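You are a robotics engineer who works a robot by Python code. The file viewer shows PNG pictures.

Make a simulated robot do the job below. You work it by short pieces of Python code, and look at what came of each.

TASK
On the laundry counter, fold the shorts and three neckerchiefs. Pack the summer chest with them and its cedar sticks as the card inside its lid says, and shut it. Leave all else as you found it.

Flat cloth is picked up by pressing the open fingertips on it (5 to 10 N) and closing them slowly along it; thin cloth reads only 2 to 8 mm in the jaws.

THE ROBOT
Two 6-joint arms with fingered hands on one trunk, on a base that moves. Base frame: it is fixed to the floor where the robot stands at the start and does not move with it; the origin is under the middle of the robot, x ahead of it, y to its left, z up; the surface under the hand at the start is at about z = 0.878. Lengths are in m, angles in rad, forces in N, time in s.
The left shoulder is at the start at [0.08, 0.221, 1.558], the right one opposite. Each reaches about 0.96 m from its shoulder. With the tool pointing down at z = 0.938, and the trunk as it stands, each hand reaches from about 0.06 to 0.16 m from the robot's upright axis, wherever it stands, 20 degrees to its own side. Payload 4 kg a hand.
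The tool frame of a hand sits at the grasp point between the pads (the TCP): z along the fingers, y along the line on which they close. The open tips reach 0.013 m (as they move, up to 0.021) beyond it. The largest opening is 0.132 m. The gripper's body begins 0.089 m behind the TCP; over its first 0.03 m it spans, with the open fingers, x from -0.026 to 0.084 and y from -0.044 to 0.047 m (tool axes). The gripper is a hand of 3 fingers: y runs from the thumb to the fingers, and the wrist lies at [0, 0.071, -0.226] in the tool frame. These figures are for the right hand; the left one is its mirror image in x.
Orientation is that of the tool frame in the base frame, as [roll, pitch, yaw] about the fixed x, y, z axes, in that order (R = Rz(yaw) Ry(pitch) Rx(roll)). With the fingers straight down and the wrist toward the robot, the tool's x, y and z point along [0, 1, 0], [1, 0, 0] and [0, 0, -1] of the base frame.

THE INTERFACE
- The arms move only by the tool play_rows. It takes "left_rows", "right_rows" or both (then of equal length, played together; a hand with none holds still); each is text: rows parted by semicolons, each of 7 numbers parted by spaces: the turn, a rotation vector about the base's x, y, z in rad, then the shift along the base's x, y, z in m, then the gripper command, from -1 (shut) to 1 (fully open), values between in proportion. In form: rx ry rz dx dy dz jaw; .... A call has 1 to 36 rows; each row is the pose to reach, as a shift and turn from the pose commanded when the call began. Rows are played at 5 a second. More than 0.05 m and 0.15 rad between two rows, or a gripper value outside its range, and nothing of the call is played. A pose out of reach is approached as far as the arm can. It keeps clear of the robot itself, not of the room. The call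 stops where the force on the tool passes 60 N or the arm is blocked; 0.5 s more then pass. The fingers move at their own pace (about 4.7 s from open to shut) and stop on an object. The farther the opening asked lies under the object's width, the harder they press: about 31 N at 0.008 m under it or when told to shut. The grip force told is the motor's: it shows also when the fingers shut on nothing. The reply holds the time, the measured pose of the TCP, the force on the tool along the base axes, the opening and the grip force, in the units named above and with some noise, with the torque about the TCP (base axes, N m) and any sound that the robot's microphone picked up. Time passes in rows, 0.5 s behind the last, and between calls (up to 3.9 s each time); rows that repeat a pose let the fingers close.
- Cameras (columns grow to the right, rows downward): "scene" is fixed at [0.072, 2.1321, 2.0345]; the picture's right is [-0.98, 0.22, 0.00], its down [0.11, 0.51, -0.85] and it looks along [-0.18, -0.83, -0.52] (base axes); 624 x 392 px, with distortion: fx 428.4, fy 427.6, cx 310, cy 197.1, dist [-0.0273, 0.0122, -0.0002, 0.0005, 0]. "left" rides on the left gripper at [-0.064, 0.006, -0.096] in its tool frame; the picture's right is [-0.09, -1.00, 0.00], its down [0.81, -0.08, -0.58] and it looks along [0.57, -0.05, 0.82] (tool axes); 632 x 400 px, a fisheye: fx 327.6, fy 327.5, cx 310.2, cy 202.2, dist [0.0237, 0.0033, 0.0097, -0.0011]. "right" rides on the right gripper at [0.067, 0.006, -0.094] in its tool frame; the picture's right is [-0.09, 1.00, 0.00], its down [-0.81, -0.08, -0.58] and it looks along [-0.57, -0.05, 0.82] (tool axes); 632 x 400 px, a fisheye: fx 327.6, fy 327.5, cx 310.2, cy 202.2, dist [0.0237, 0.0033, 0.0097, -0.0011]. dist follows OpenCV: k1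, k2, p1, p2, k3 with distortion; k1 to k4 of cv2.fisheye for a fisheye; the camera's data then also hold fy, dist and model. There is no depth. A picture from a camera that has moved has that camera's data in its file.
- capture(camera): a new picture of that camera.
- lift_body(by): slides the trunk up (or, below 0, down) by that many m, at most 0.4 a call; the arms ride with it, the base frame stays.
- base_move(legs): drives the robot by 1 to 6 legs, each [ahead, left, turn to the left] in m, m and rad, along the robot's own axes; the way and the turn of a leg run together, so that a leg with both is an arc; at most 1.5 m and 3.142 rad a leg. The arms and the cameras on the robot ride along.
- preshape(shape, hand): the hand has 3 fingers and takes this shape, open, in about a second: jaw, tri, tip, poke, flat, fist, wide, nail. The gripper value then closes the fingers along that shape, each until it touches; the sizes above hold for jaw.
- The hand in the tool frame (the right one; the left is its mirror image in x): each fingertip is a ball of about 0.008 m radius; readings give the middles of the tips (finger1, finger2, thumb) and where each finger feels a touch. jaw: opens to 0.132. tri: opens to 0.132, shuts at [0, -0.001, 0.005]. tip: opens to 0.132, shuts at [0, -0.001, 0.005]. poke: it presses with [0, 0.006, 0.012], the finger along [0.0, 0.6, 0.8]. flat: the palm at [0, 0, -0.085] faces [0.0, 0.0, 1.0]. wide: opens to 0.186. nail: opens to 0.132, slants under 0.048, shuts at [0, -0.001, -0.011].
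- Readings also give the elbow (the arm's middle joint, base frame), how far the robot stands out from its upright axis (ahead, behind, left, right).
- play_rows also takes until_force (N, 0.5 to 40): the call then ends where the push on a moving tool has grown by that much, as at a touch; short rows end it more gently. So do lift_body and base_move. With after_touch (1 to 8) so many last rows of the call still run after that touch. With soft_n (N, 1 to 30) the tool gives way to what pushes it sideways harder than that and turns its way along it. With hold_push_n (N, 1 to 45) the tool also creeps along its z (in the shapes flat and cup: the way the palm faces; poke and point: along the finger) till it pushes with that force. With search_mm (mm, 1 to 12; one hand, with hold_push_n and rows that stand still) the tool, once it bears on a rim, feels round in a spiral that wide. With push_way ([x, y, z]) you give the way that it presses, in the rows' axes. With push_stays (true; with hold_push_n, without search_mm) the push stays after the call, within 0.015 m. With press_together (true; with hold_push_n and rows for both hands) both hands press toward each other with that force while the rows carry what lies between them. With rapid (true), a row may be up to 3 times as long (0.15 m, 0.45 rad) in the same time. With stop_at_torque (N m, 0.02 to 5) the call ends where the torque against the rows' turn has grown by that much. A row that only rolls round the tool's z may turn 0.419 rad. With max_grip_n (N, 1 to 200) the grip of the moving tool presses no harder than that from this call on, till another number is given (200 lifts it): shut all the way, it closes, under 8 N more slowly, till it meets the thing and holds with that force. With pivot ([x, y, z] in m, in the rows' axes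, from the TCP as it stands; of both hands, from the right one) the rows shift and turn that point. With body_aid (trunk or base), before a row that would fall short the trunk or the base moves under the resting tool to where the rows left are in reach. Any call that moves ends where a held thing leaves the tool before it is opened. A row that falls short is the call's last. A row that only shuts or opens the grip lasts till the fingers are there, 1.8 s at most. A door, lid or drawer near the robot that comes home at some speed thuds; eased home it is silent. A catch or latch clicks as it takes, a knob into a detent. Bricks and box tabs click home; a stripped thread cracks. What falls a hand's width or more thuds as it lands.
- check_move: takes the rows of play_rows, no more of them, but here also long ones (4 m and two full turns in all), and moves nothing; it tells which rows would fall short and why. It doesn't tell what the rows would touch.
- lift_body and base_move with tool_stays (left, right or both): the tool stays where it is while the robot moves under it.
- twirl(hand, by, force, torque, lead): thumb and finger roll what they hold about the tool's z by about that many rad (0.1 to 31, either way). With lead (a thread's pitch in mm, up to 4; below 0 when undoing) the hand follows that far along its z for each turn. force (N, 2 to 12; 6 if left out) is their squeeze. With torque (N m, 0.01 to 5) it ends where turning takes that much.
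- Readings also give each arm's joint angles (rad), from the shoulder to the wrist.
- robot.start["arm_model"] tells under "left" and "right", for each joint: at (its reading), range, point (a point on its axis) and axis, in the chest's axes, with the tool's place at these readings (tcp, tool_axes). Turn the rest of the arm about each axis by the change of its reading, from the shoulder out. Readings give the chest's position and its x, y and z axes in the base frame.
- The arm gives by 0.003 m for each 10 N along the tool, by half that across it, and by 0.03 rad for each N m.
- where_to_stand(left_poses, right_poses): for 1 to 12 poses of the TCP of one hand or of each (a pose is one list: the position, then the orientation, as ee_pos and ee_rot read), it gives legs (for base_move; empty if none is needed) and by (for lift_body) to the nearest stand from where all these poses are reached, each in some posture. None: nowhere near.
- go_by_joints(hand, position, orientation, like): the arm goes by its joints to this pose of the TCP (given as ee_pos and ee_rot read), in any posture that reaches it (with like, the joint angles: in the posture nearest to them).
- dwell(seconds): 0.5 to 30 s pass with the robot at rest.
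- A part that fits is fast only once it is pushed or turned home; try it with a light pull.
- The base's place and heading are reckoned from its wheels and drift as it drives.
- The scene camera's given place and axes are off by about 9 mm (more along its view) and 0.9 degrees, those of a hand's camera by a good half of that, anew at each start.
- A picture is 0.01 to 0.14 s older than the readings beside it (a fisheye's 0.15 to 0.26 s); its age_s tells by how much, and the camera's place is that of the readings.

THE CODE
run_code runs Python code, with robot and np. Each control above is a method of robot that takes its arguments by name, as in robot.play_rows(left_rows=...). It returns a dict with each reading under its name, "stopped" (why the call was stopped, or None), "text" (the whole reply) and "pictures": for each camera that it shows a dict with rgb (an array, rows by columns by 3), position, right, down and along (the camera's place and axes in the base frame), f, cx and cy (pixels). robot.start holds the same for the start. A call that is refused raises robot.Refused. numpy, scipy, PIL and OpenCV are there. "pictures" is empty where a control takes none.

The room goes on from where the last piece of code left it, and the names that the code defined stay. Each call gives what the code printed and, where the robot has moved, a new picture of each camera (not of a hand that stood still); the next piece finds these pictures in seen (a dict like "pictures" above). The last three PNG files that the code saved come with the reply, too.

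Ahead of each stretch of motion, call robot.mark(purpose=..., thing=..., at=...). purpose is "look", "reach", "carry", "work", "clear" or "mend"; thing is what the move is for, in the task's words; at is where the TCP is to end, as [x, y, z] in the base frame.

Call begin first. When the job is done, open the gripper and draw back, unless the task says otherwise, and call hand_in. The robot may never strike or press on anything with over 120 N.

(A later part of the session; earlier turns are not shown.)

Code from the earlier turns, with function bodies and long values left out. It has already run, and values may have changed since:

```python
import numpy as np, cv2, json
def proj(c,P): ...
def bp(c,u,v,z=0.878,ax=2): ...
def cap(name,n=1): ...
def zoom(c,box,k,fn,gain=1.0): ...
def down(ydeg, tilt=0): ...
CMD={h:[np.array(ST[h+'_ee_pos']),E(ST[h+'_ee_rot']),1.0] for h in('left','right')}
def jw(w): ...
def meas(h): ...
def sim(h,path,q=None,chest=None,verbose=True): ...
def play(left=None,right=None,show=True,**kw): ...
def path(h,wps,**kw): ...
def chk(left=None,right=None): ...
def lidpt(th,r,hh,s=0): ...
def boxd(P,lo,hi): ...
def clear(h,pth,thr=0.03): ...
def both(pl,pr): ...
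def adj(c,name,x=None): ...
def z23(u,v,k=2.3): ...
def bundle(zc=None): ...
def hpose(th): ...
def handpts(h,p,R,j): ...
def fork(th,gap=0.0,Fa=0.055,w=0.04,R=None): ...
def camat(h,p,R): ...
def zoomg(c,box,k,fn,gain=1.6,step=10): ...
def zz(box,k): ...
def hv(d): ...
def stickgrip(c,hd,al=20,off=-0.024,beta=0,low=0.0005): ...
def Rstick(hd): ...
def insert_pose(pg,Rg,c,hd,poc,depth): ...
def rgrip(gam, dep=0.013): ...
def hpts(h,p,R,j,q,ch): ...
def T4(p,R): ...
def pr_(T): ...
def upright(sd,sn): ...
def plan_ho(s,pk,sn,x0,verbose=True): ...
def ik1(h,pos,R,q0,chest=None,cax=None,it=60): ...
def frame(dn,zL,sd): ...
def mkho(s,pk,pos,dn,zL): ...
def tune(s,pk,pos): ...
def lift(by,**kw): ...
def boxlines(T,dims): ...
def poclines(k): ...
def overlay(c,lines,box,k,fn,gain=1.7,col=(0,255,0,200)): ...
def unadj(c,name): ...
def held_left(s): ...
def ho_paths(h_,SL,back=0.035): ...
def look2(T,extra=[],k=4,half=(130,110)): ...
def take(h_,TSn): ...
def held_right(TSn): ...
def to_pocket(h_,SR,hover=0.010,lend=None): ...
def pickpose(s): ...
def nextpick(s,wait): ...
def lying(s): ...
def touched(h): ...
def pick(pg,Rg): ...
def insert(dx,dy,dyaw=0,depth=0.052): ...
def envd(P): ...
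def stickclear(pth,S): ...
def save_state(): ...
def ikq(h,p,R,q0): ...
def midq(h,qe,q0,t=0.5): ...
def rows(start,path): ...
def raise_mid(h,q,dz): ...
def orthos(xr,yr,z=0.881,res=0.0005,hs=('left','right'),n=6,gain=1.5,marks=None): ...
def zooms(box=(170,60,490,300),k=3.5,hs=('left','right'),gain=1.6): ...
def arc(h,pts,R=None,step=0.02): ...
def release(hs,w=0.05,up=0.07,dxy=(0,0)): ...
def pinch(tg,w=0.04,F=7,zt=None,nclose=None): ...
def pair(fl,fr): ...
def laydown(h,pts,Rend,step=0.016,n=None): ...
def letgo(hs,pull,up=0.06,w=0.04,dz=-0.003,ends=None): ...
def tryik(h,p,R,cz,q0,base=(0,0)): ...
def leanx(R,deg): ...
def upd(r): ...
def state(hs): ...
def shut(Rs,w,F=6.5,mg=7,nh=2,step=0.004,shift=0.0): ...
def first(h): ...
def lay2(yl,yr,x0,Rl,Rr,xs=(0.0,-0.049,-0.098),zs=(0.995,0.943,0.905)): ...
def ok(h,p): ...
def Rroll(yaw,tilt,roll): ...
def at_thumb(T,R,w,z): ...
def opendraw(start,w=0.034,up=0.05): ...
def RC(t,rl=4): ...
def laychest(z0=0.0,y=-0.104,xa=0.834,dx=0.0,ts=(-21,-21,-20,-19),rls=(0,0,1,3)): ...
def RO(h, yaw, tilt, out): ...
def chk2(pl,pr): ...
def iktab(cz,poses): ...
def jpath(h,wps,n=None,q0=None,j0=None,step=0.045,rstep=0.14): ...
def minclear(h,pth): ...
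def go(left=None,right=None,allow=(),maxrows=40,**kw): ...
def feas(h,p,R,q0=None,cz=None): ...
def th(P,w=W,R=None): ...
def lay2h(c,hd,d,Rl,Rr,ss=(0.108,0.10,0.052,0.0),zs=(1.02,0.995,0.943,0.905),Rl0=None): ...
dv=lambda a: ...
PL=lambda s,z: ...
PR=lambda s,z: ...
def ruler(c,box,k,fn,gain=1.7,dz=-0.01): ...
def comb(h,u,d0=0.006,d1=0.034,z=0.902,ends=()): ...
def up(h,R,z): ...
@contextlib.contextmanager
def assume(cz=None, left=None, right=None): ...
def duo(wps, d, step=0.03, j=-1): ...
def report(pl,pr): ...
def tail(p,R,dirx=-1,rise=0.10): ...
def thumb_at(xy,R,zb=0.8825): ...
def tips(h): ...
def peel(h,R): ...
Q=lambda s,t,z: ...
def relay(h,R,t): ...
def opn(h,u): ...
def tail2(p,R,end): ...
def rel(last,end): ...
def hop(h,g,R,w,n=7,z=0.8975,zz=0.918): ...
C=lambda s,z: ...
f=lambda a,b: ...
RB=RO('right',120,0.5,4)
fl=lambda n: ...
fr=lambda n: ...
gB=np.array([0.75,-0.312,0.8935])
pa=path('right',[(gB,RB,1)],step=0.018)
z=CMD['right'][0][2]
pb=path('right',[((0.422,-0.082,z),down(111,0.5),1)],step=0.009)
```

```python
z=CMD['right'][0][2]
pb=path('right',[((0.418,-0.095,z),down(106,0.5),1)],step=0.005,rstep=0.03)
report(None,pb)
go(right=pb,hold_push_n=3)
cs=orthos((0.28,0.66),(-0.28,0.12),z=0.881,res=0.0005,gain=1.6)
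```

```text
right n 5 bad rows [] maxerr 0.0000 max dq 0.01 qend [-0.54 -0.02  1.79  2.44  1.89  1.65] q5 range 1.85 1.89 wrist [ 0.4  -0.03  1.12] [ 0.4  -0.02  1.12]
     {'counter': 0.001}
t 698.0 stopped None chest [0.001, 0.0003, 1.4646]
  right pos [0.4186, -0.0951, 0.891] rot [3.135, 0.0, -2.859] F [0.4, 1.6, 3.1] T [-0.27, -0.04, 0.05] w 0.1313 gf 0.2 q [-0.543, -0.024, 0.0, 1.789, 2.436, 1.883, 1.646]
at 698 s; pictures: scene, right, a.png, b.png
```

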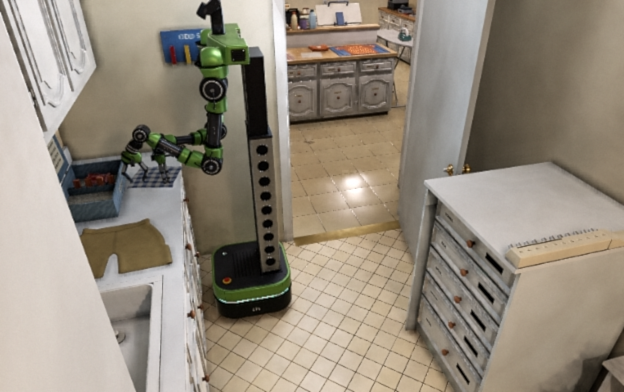

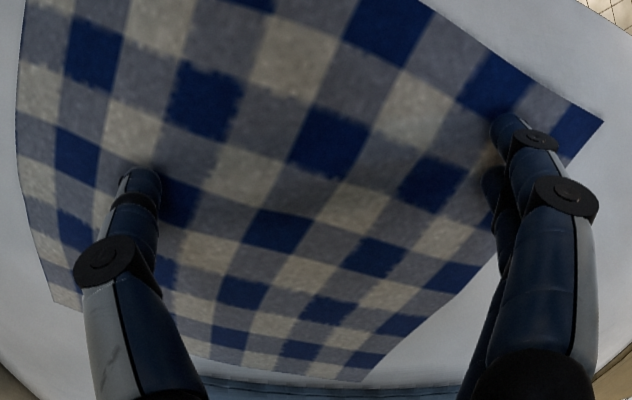

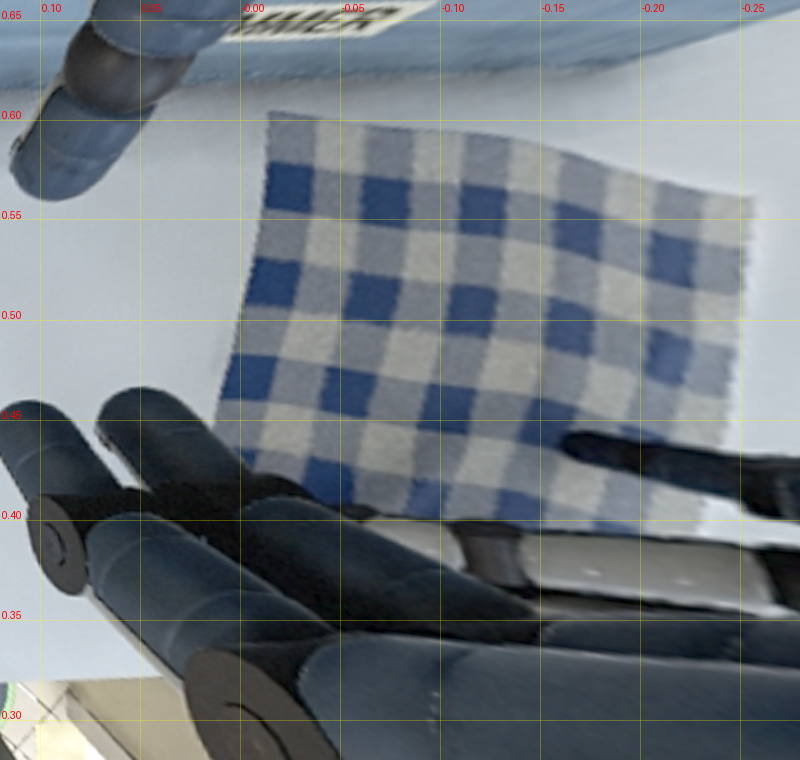

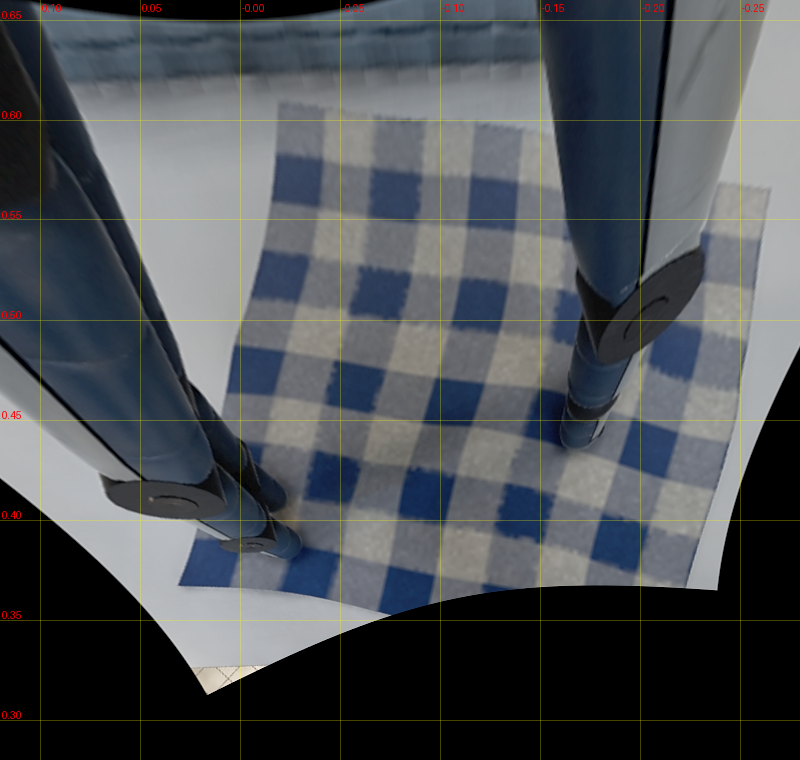

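```python
for cz in (1.4646,1.56):
    print('trunk',cz)
    with assume(cz):
        for y in (162,165,167,169):
            print(y,[feas('right',(0.4445,-0.2165,0.893),RO('right',y,1.5,o),q0=[-0.1,-0.1,0,1.7,2.7,1.0,0.6]) for o in (0,-3)],feas('left',(0.483,-0.02,0.893),down(y,1.5)))
        for y in (165,168,170,173):
            print(' lay',y,feas('right',(0.535,-0.147,1.02),down(y,-12),q0=[-0.1,-0.1,0,1.7,2.7,1.0,0.6]),feas('right',(0.407,-0.147,0.904),down(y,0),q0=[-0.1,-0.1,0,1.7,2.7,1.0,0.6]),feas('right',(0.37,-0.147,0.93),down(y,0),q0=[-0.1,-0.1,0,1.7,2.7,1.0,0.6]))
        print(' twist',feas('right',(0.453,-0.047,0.893),down(97,0.5)),feas('right',(0.476,-0.05,0.893),down(176,0.5),q0=[-0.5,0,0,1.5,2.7,1.0,0.7]))
```

```text
trunk 1.4646
162 [None, [-0.11, -0.19, 1.96, 2.82, 1.18, 0.44]] [-0.57, 0.07, 1.69, -0.18, -1.11, -2.86]
165 [None, [-0.11, -0.19, 1.97, 2.85, 1.16, 0.38]] [-0.58, 0.07, 1.69, -0.22, -1.12, -2.79]
167 [None, None] [-0.59, 0.08, 1.68, -0.24, -1.13, -2.75]
169 [None, None] [-0.59, 0.08, 1.68, -0.27, -1.14, -2.71]
 lay 165 [-0.29, 0.01, 2.07, 2.7, 1.29, 0.5] [-0.34, -0.28, 2.07, 2.74, 1.21, 0.63] [-0.39, -0.37, 2.21, 2.72, 1.28, 0.66]
 lay 168 [-0.28, 0.01, 2.08, 2.75, 1.27, 0.44] [-0.33, -0.28, 2.07, 2.78, 1.19, 0.57] [-0.38, -0.37, 2.21, 2.76, 1.26, 0.6]
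 lay 170 [-0.27, 0.0, 2.09, 2.78, 1.25, 0.4] [-0.32, -0.29, 2.07, 2.8, 1.17, 0.53] [-0.37, -0.38, 2.22, 2.78, 1.24, 0.56]
 lay 173 [-0.25, -0.0, 2.09, 2.83, 1.23, 0.34] [-0.31, -0.29, 2.08, 2.84, 1.15, 0.46] [-0.36, -0.38, 2.22, 2.82, 1.22, 0.49]
 twist [-0.58, 0.15, 1.59, 2.47, 1.99, 1.83] [-0.49, -0.02, 1.79, 2.77, 1.19, 0.6]
trunk 1.56
162 [[-0.08, -0.19, 1.68, 2.83, 0.89, 0.52], [-0.11, -0.18, 1.67, 2.76, 0.92, 0.55]] [-0.57, 0.09, 1.39, -0.22, -0.84, -2.79]
165 [None, [-0.11, -0.18, 1.68, 2.8, 0.9, 0.48]] [-0.58, 0.09, 1.39, -0.26, -0.85, -2.71]
167 [None, [-0.1, -0.18, 1.68, 2.83, 0.88, 0.43]] [-0.59, 0.09, 1.39, -0.29, -0.86, -2.66]
169 [None, [-0.09, -0.19, 1.68, 2.86, 0.87, 0.38]] [-0.59, 0.09, 1.38, -0.32, -0.87, -2.61]
 lay 165 [-0.29, -0.05, 1.86, 2.64, 1.04, 0.64] [-0.34, -0.27, 1.78, 2.68, 0.96, 0.76] [-0.39, -0.37, 1.93, 2.67, 1.03, 0.79]
 lay 168 [-0.28, -0.06, 1.87, 2.69, 1.01, 0.57] [-0.33, -0.28, 1.79, 2.72, 0.93, 0.69] [-0.38, -0.38, 1.94, 2.7, 1.0, 0.72]
 lay 170 [-0.27, -0.07, 1.87, 2.73, 0.99, 0.52] [-0.32, -0.28, 1.79, 2.75, 0.91, 0.64] [-0.37, -0.38, 1.94, 2.73, 0.98, 0.67]
 lay 173 [-0.25, -0.07, 1.88, 2.78, 0.97, 0.45] [-0.31, -0.28, 1.79, 2.79, 0.89, 0.57] [-0.36, -0.39, 1.94, 2.77, 0.95, 0.6]
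 twist [-0.58, 0.18, 1.28, 2.52, 1.76, 2.01] [-0.49, -0.01, 1.5, 2.71, 0.93, 0.72]
at 698 s; pictures: none, as the robot has not moved
```

```python
robot.mark(purpose='reach',thing='blue neckerchief',at=[0.483,-0.02,0.896])
lift(0.0955)
gL=np.array([0.483,-0.02,0.8975]);gR=np.array([0.4445,-0.216,0.8975]);W=0.04
RL=down(169,1.5);RR=RO('right',166,1.5,-2.5)
fl=lambda n:path('left',[(np.array([0.49,0.07,1.03]),down(176,1.5),jw(W)),(gL+[0,0.003,0.055],RL,jw(W)),(gL+[0,0,0.02],RL,jw(W))],n=n,step=0.035)
fr=lambda n:path('right',[(np.array([0.438,-0.19,0.965]),RO('right',145,1,-1.5),jw(0.07)),(gR+[0,0,0.04],RR,jw(W)),(gR+[0,0,0.02],RR,jw(W))],n=n,step=0.035)
pl,pr=pair(fl,fr)
report(pl,pr);t=chk2(pl,pr);print(t)
assert 'every row' in t
go(pl,pr)
cs=orthos((0.28,0.66),(-0.30,0.10),z=0.881,res=0.0005,gain=1.6,marks=[gL,gR])
```

```text
t 699.8 stopped None chest [0.0015, 0.0002, 1.5605]
  left pos [0.5001, 0.1808, 1.1245] rot [3.117, -0.002, -1.471] F [0.5, 0.0, -2.4] T [0.02, -0.04, -0.06] w 0.0386 gf 0.0 q [-0.131, 0.045, 0.0, 2.135, -0.143, -1.518, -2.951]
  right pos [0.4184, -0.0959, 0.9853] rot [3.133, -0.003, -2.869] F [0.0, 0.4, -0.1] T [-0.1, 0.0, 0.0] w 0.1313 gf 0.0 q [-0.539, -0.023, 0.0, 1.784, 2.44, 1.888, 1.653]
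left n 10 bad rows [] maxerr 0.0000 max dq 0.10 qend [-0.59  0.08  1.47 -0.3  -0.94 -2.64] q5 range -1.49 -0.94 wrist [ 0.42 -0.01  1.14] [0.43 0.16 1.34]
     {'counter': 0.027}
right n 10 bad rows [] maxerr 0.0000 max dq 0.17 qend [-0.1  -0.2   1.76  2.84  0.95  0.42] q5 range 0.95 1.83 wrist [ 0.38 -0.19  1.14] [ 0.4  -0.04  1.21]
     {'counter': 0.027}
   arms apart: (0.079, 7, (np.int64(13), np.int64(13)))
every row is in reach
t 702.4 stopped None chest [0.0011, -0.0004, 1.5605]
  left pos [0.4822, -0.0207, 0.9179] rot [3.112, -0.002, -1.757] F [0.7, 0.5, -2.1] T [-0.07, 0.01, -0.07] w 0.0386 gf 0.0 q [-0.595, 0.079, 0.0, 1.475, -0.307, -0.948, -2.632]
  right pos [0.4439, -0.2162, 0.9178] rot [3.107, -0.044, -1.814] F [0.3, 0.1, 0.8] T [-0.02, 0.07, 0.01] w 0.0384 gf 0.0 q [-0.096, -0.195, 0.0, 1.763, 2.848, 0.962, 0.417]
at 702 s; pictures: scene, right, left, a.png, b.png
```

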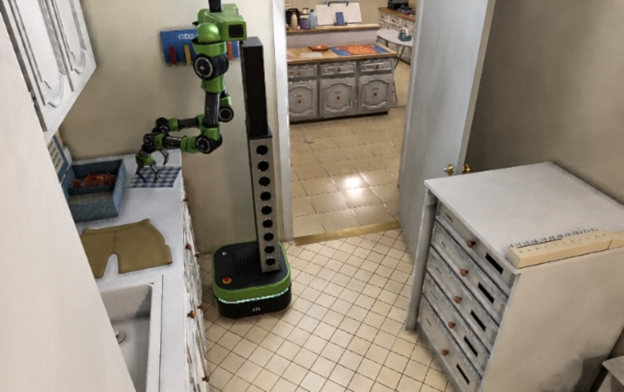

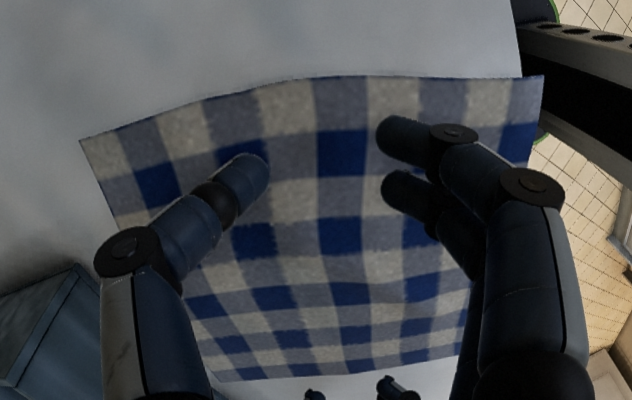

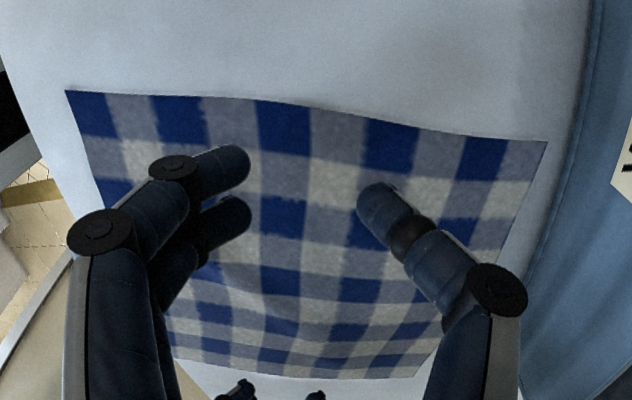

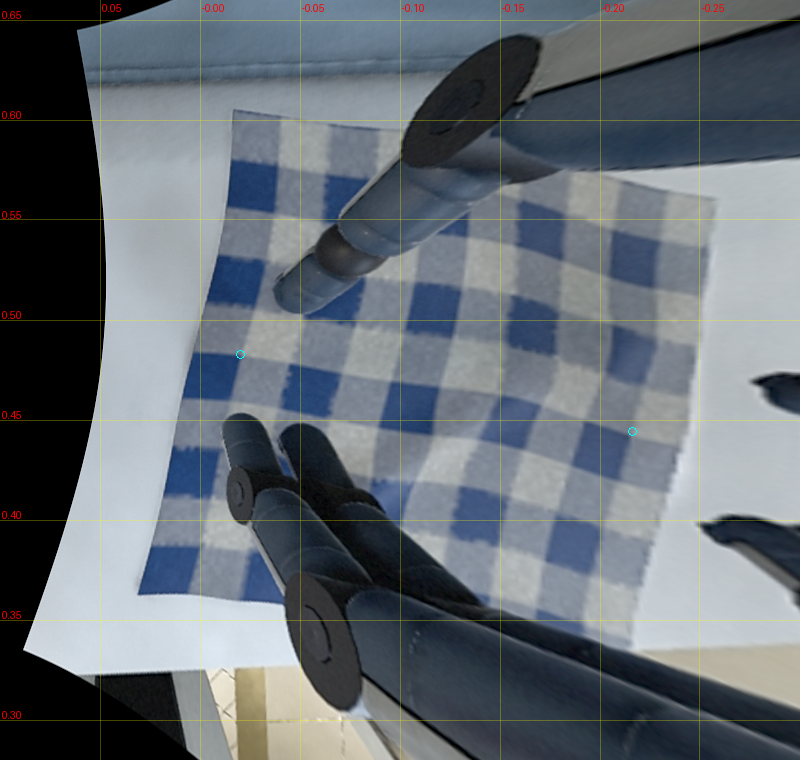

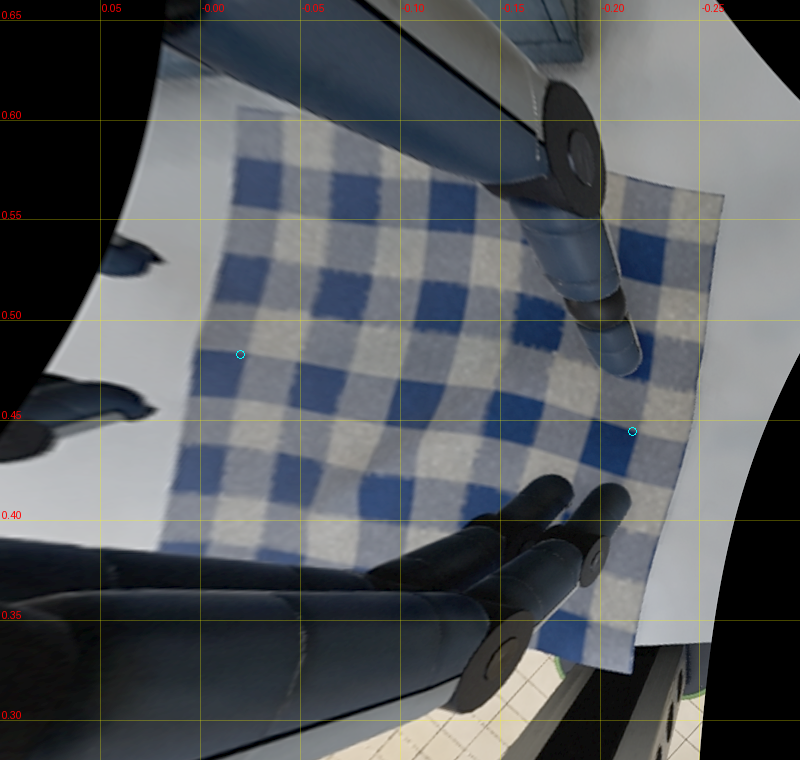

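```python
gL=np.array([0.482,-0.0185,0.8955]);gR=np.array([0.4458,-0.2172,0.8955])
pl,pr=pair(lambda n:path('left',[(gL,RL,jw(W))],n=n,step=0.012),lambda n:path('right',[(gR,RR,jw(W))],n=n,step=0.012))
go(pl,pr)
robot.mark(purpose='work',thing='blue neckerchief',at=[0.482,-0.0185,0.892])
shut({'left':RL,'right':RR},W,F=6,mg=7,nh=2)
cs=zooms((130,20,520,310),3)
```

```text
t 703.5 stopped None chest [0.0013, -0.0004, 1.5605]
  left pos [0.4825, -0.0187, 0.8964] rot [3.112, -0.002, -1.757] F [-0.1, -0.1, -1.8] T [0.02, -0.12, -0.04] w 0.0386 gf 0.1 q [-0.59, 0.086, 0.0, 1.403, -0.318, -0.885, -2.611]
  right pos [0.4452, -0.2171, 0.8957] rot [3.107, -0.044, -1.814] F [0.3, -0.1, 0.6] T [0.02, 0.05, 0.01] w 0.0396 gf 0.1 q [-0.093, -0.185, 0.0, 1.688, 2.836, 0.899, 0.438]
stopped: None
  left z [0.4827, -0.0199, 0.8902] F [1.3, -0.5, 5.6] w 0.0143 gf 7.1 [[-0.0119, 0.0092, 0.0029], [0.0118, 0.009, 0.0031], [-0.0002, -0.0112, 0.0014]] {'left_mean force': [0.86, -0.02, 4.85], 'left_touch': [None, None, [-0.0018, -0.0111, 0.0123]]}
  right z [0.4447, -0.2176, 0.8908] F [-0.8, 0.6, 6.7] w 0.0101 gf 6.6 [[0.0122, 0.0104, 0.004], [-0.0113, 0.0099, 0.0035], [0.0002, -0.0096, 0.0029]] {'right_mean force': [0.02, 0.34, 4.96]}
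at 708 s; pictures: scene, right, left, a.png, b.png
```

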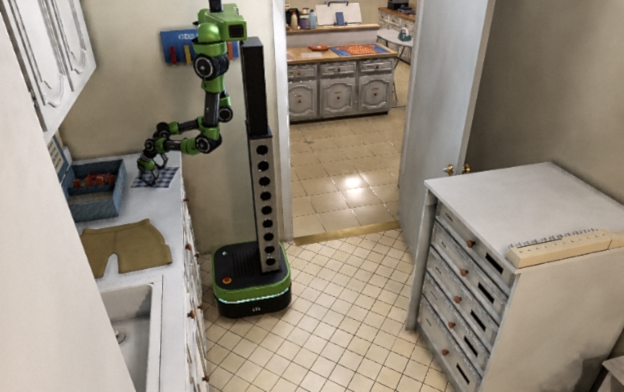

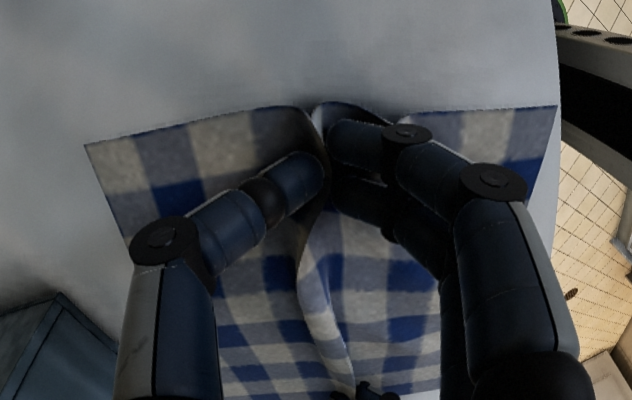

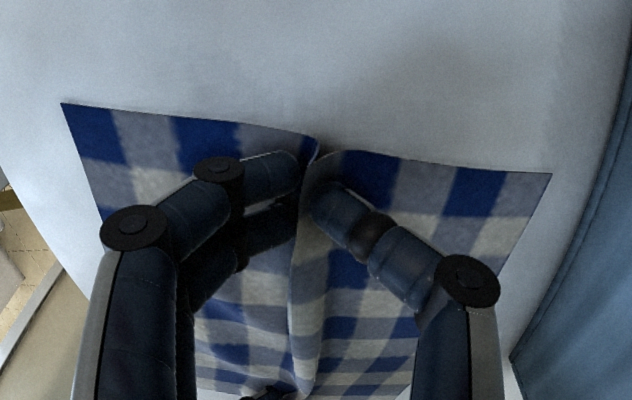

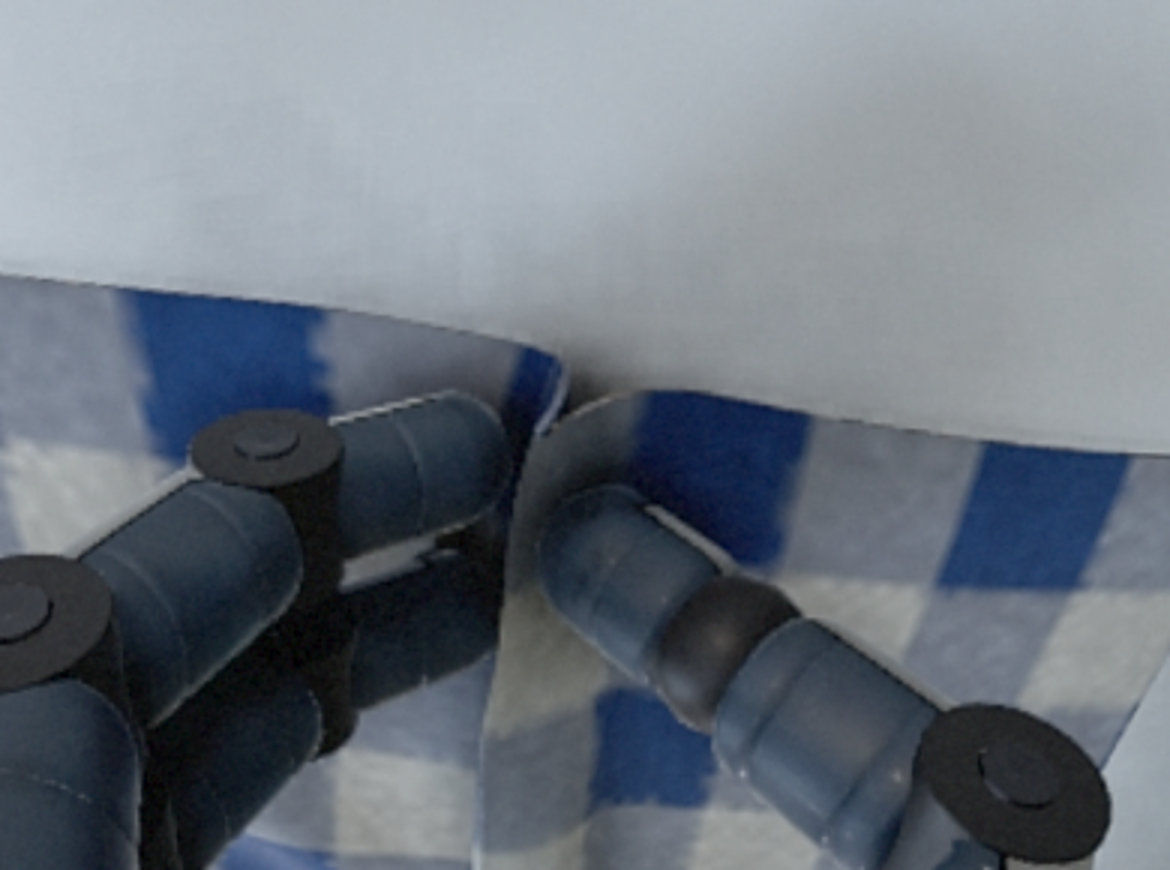

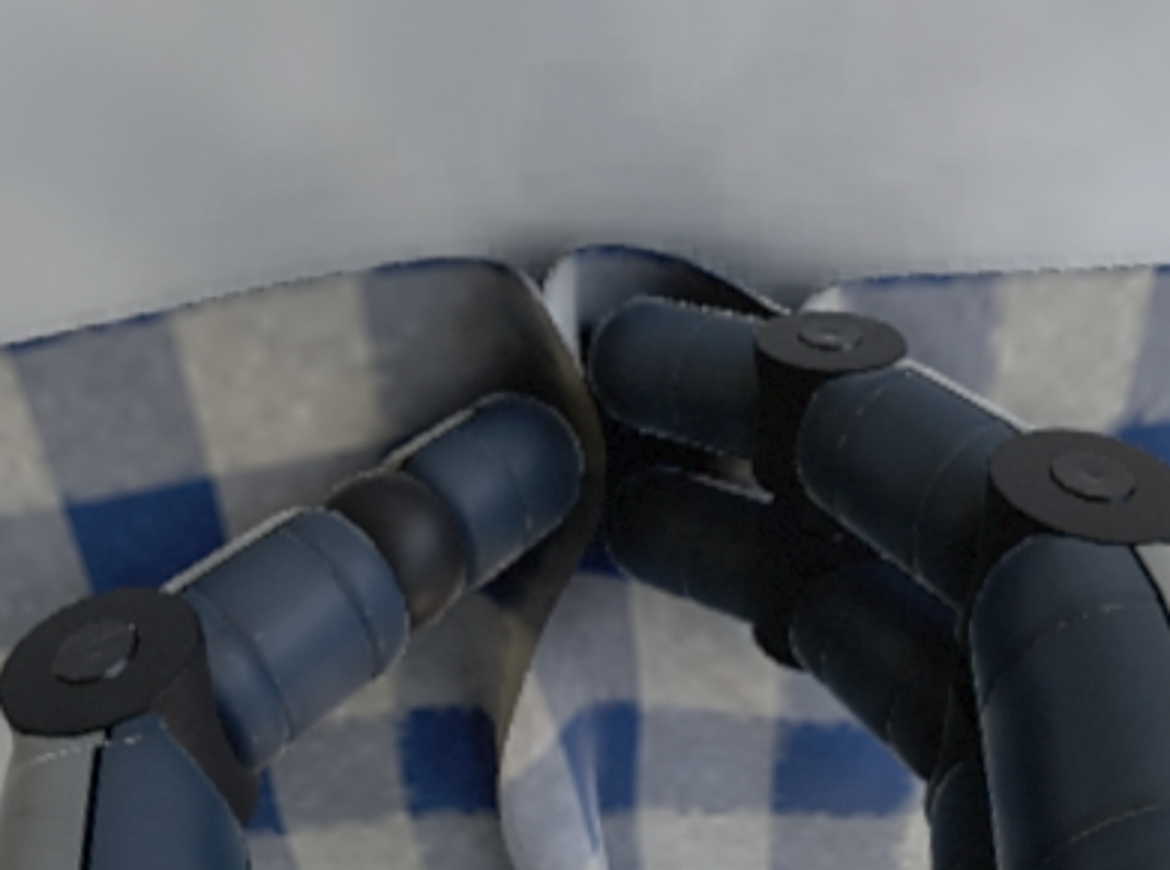

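```python
robot.mark(purpose='work',thing='blue neckerchief',at=[0.535,0.053,1.02])
fl_,fr_=first('left'),first('right')
D=0.199
with assume(None,fl_,fr_):
    c0=(CMD['left'][0]+CMD['right'][0])/2
    pl,pr=duo([((0.47,-0.118,0.95),169.5,down(169,-2),RO('right',166,-2,-2)),
               ((0.495,-0.10,1.005),173,down(173,-7),RO('right',168,-7,-1.5)),
               ((0.535,-0.047,1.02),181,down(180,-12),down(173,-12))],D,step=0.02)
pl=fl_+pl;pr=fr_+pr
report(pl,pr);t=chk2(pl,pr);print(t)
assert 'every row' in t
go(pl,pr,allow=('counter',));state(['left','right'])
cs=zooms((130,20,520,310),3)
c=cap('scene',5);zoom(c,(115,135,195,210),10,'c.png',1.2)
```

```text
left n 14 bad rows [] maxerr 0.0002 max dq 0.07 qend [-0.46 -0.    1.8  -0.43 -0.99 -2.6 ] q5 range -1.04 -0.86 wrist [ 0.41 -0.01  1.12] [0.42 0.05 1.23]
     {'counter': 0.0}
right n 14 bad rows [] maxerr 0.0002 max dq 0.06 qend [-0.25 -0.07  1.87  2.78  0.97  0.45] q5 range 0.89 1.03 wrist [ 0.38 -0.19  1.12] [ 0.42 -0.13  1.23]
     {'counter': 0.001}
   arms apart: (0.081, 13, (np.int64(13), np.int64(13)))
every row is in reach
t 711.8 stopped None chest [0.0013, -0.0001, 1.5605]
  left pos [0.5327, 0.0542, 1.016] rot [-2.932, 0.002, -1.57] F [0.1, -0.7, -3.5] T [0.11, -0.28, -0.02] w 0.0044 gf 7.0 q [-0.461, -0.014, 0.0, 1.805, -0.438, -0.983, -2.592]
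  right pos [0.5372, -0.146, 1.0175] rot [-2.93, -0.003, -1.692] F [0.1, 0.2, 0.5] T [-0.03, 0.05, -0.02] w 0.0062 gf 7.0 q [-0.258, -0.073, 0.0, 1.871, 2.773, 0.956, 0.456]
  left z [0.5327, 0.0542, 1.016] F [0.1, -0.7, -3.5] w 0.0044 gf 7.0 [[-0.0118, 0.0057, 0.0031], [0.0119, 0.0058, 0.0046], [-0.0003, -0.0068, 0.0017]] {}
  right z [0.5372, -0.146, 1.0175] F [0.1, 0.2, 0.5] w 0.0062 gf 7.0 [[0.012, 0.0091, 0.0034], [-0.0122, 0.0089, 0.0042], [-0.0001, -0.007, 0.0017]] {}
at 712 s; pictures: scene, right, left, a.png, b.png, c.png
```

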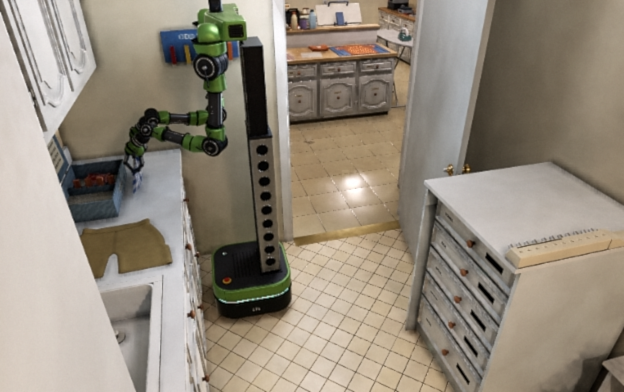

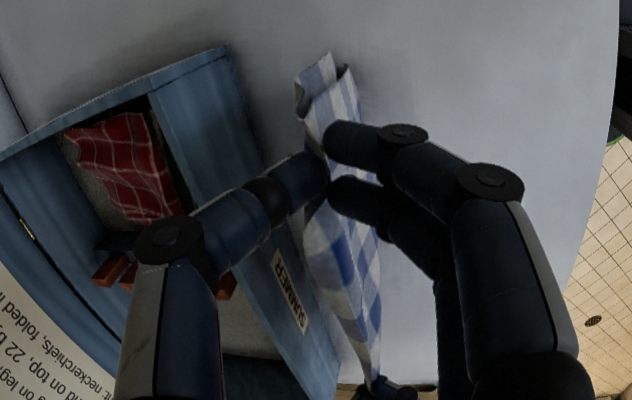

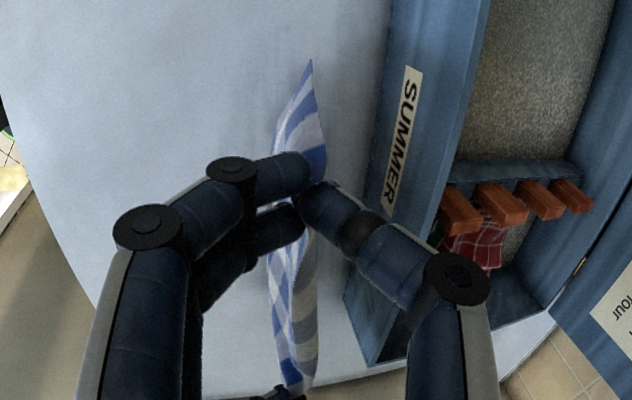

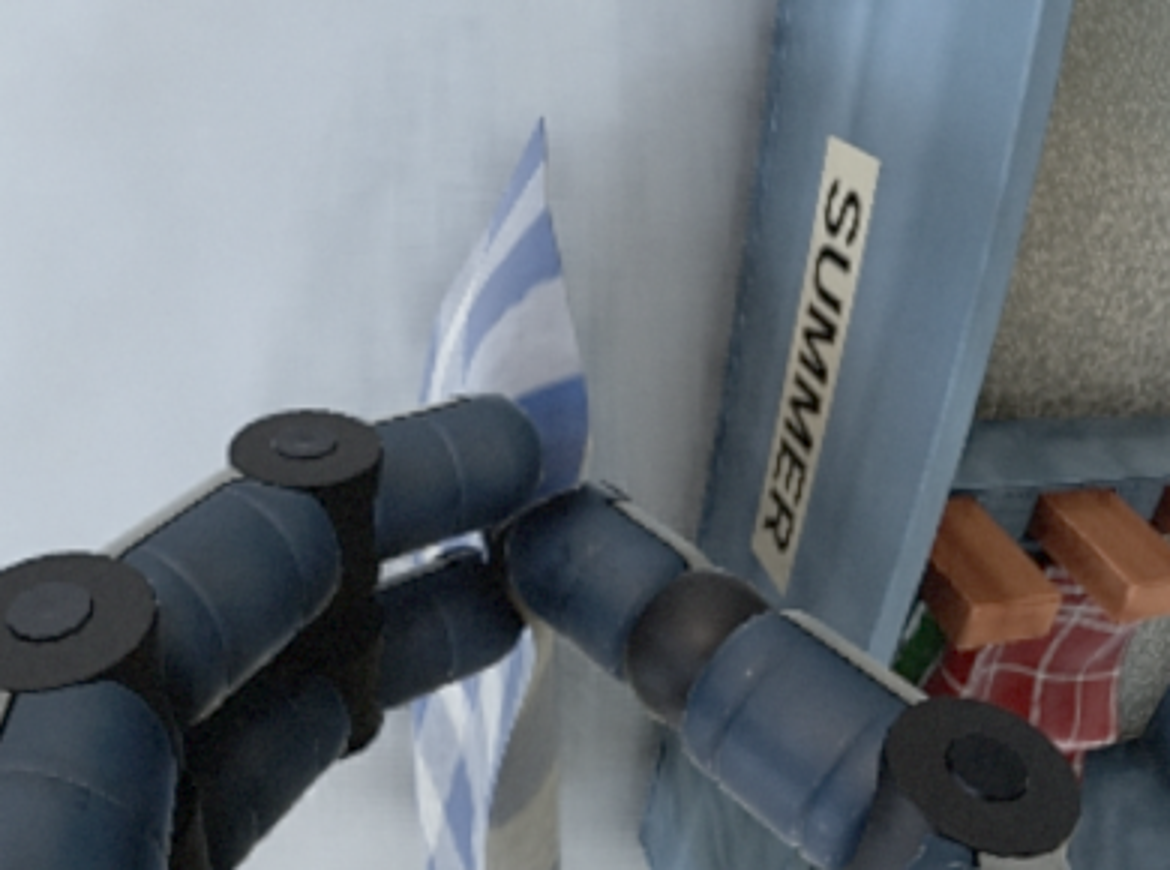

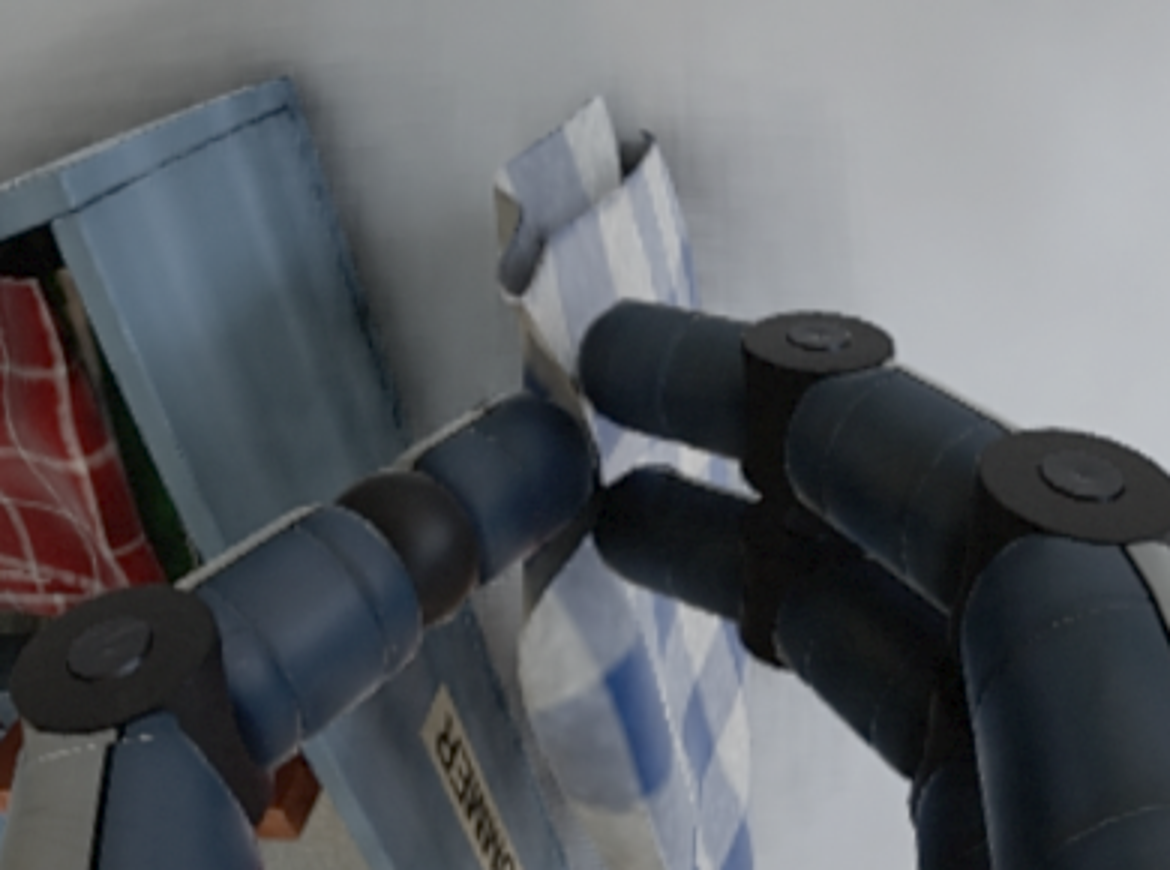

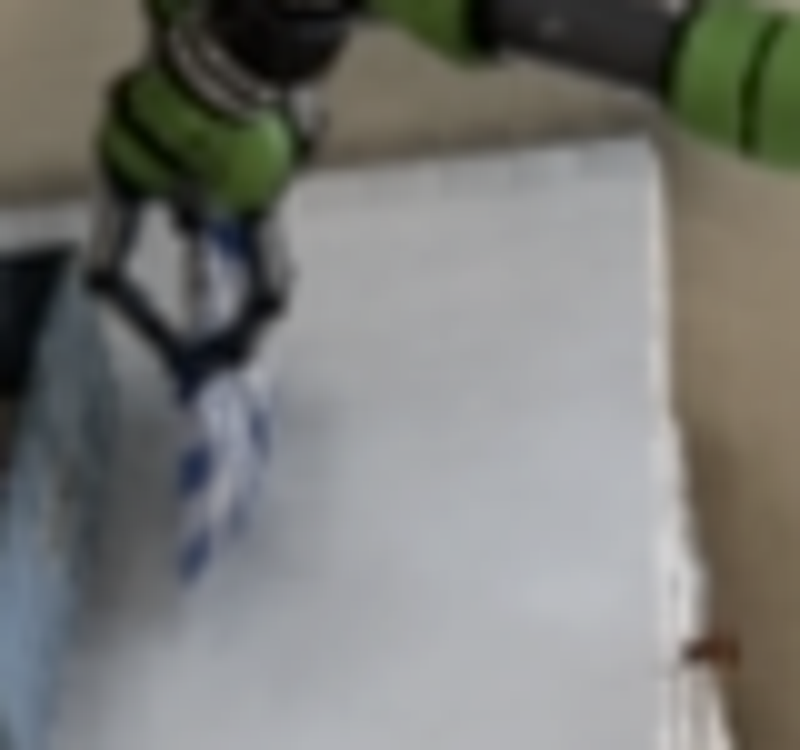

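```python
zoom(cs['right'],(270,220,440,400),5,'a.png',1.6);zoom(cs['left'],(230,140,380,400),4,'b.png',1.4)
print(np.round(proj(cs['right'],tips('left')),0))
for z in (0.881,0.9): print(np.round(bp(cs['left'],311,59,z=z),3),np.round(bp(cs['right'],330,52,z=z),3),np.round(bp(cs['right'],347,64,z=z),3))
```

```text
[[381. 397.]
 [380. 384.]
 [365. 395.]]
[0.561 0.082 0.881] [ 0.553 -0.169  0.881] [ 0.543 -0.159  0.881]
[0.556 0.085 0.9  ] [ 0.55  -0.172  0.9  ] [ 0.54  -0.162  0.9  ]
at 712 s; pictures: a.png, b.png
```

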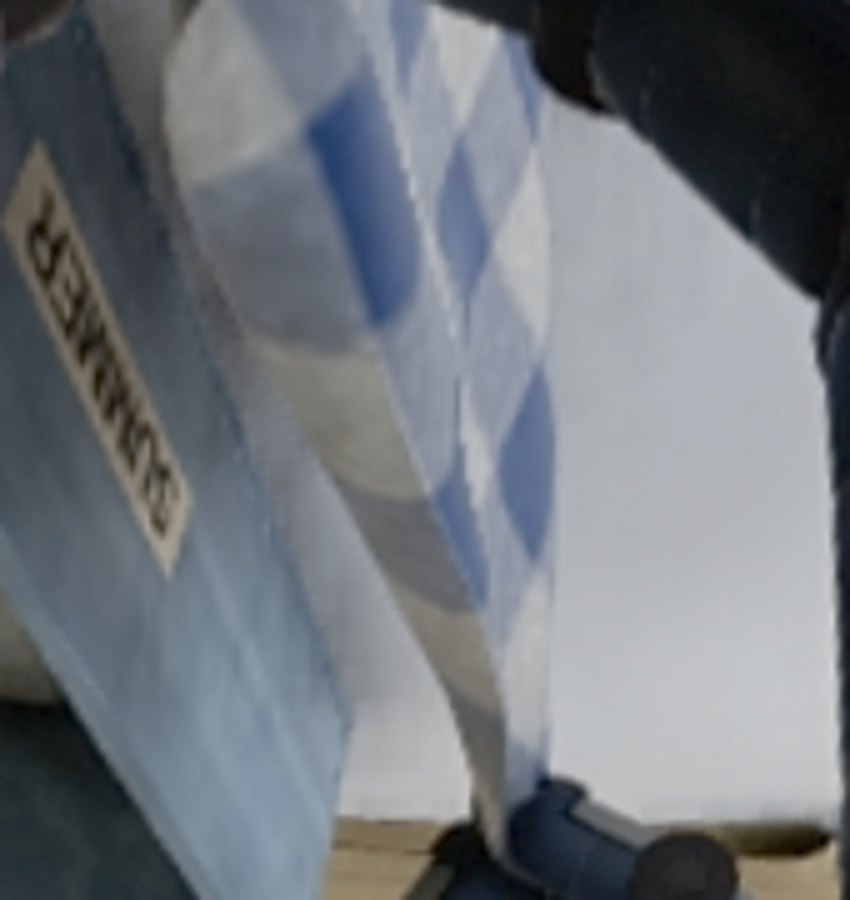

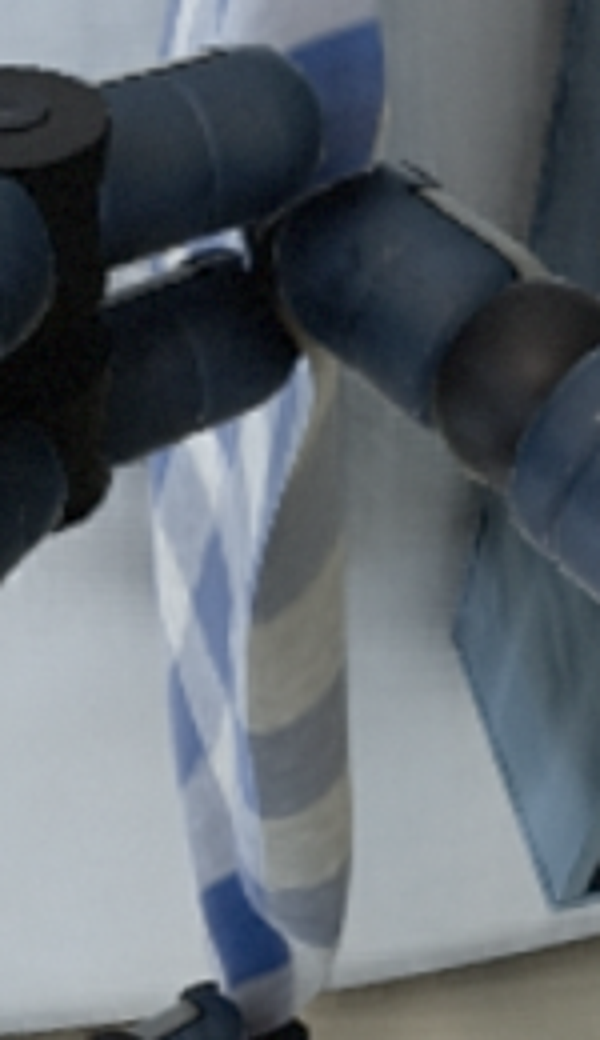

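```python
def wp(s,z,t): return ((0.535-s,-0.047,z),181,down(180,t),down(173,t))
pl,pr=duo([wp(0.02,1.003,-12),wp(0.06,0.97,-10),wp(0.10,0.934,-6),wp(0.13,0.904,-2)],0.1985,step=0.016)
report(pl,pr);t=chk2(pl,pr);print(t)
assert 'every row' in t
go(pl,pr);state(['left','right'])
cs=orthos((0.30,0.62),(-0.25,0.15),z=0.883,res=0.0005,gain=1.5)
```

```text
left n 12 bad rows [] maxerr 0.0001 max dq 0.03 qend [-0.6  -0.21  1.72 -0.49 -0.93 -2.36] q5 range -0.98 -0.93 wrist [0.32 0.05 1.13] [0.41 0.05 1.22]
     {'counter': 0.013}
right n 12 bad rows [] maxerr 0.0001 max dq 0.03 qend [-0.33 -0.3   1.8   2.75  0.85  0.61] q5 range 0.85 0.95 wrist [ 0.33 -0.14  1.13] [ 0.42 -0.13  1.22]
     {'counter': 0.013}
   arms apart: (0.08, 1, (np.int64(13), np.int64(13)))
every row is in reach
t 715.1 stopped None chest [0.0007, -0.0, 1.5605]
  left pos [0.4019, 0.0533, 0.9] rot [-3.11, 0.003, -1.571] F [0.2, -0.3, -2.4] T [0.08, -0.11, -0.04] w 0.0044 gf 6.9 q [-0.604, -0.213, 0.0, 1.712, -0.496, -0.929, -2.354]
  right pos [0.4069, -0.1461, 0.9016] rot [-3.1, -0.004, -1.693] F [0.6, 0.5, 0.8] T [-0.08, 0.12, 0.0] w 0.0062 gf 7.3 q [-0.332, -0.304, 0.0, 1.789, 2.73, 0.841, 0.627]
  left z [0.4019, 0.0533, 0.9] F [0.2, -0.3, -2.4] w 0.0044 gf 6.9 [[-0.0118, 0.0057, 0.0031], [0.0119, 0.0058, 0.0046], [-0.0003, -0.0068, 0.0017]] {}
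  right z [0.4069, -0.1461, 0.9016] F [0.6, 0.5, 0.8] w 0.0062 gf 7.3 [[0.012, 0.0091, 0.0034], [-0.0122, 0.0089, 0.0042], [-0.0001, -0.007, 0.0017]] {}
at 715 s; pictures: scene, right, left, a.png, b.png
```

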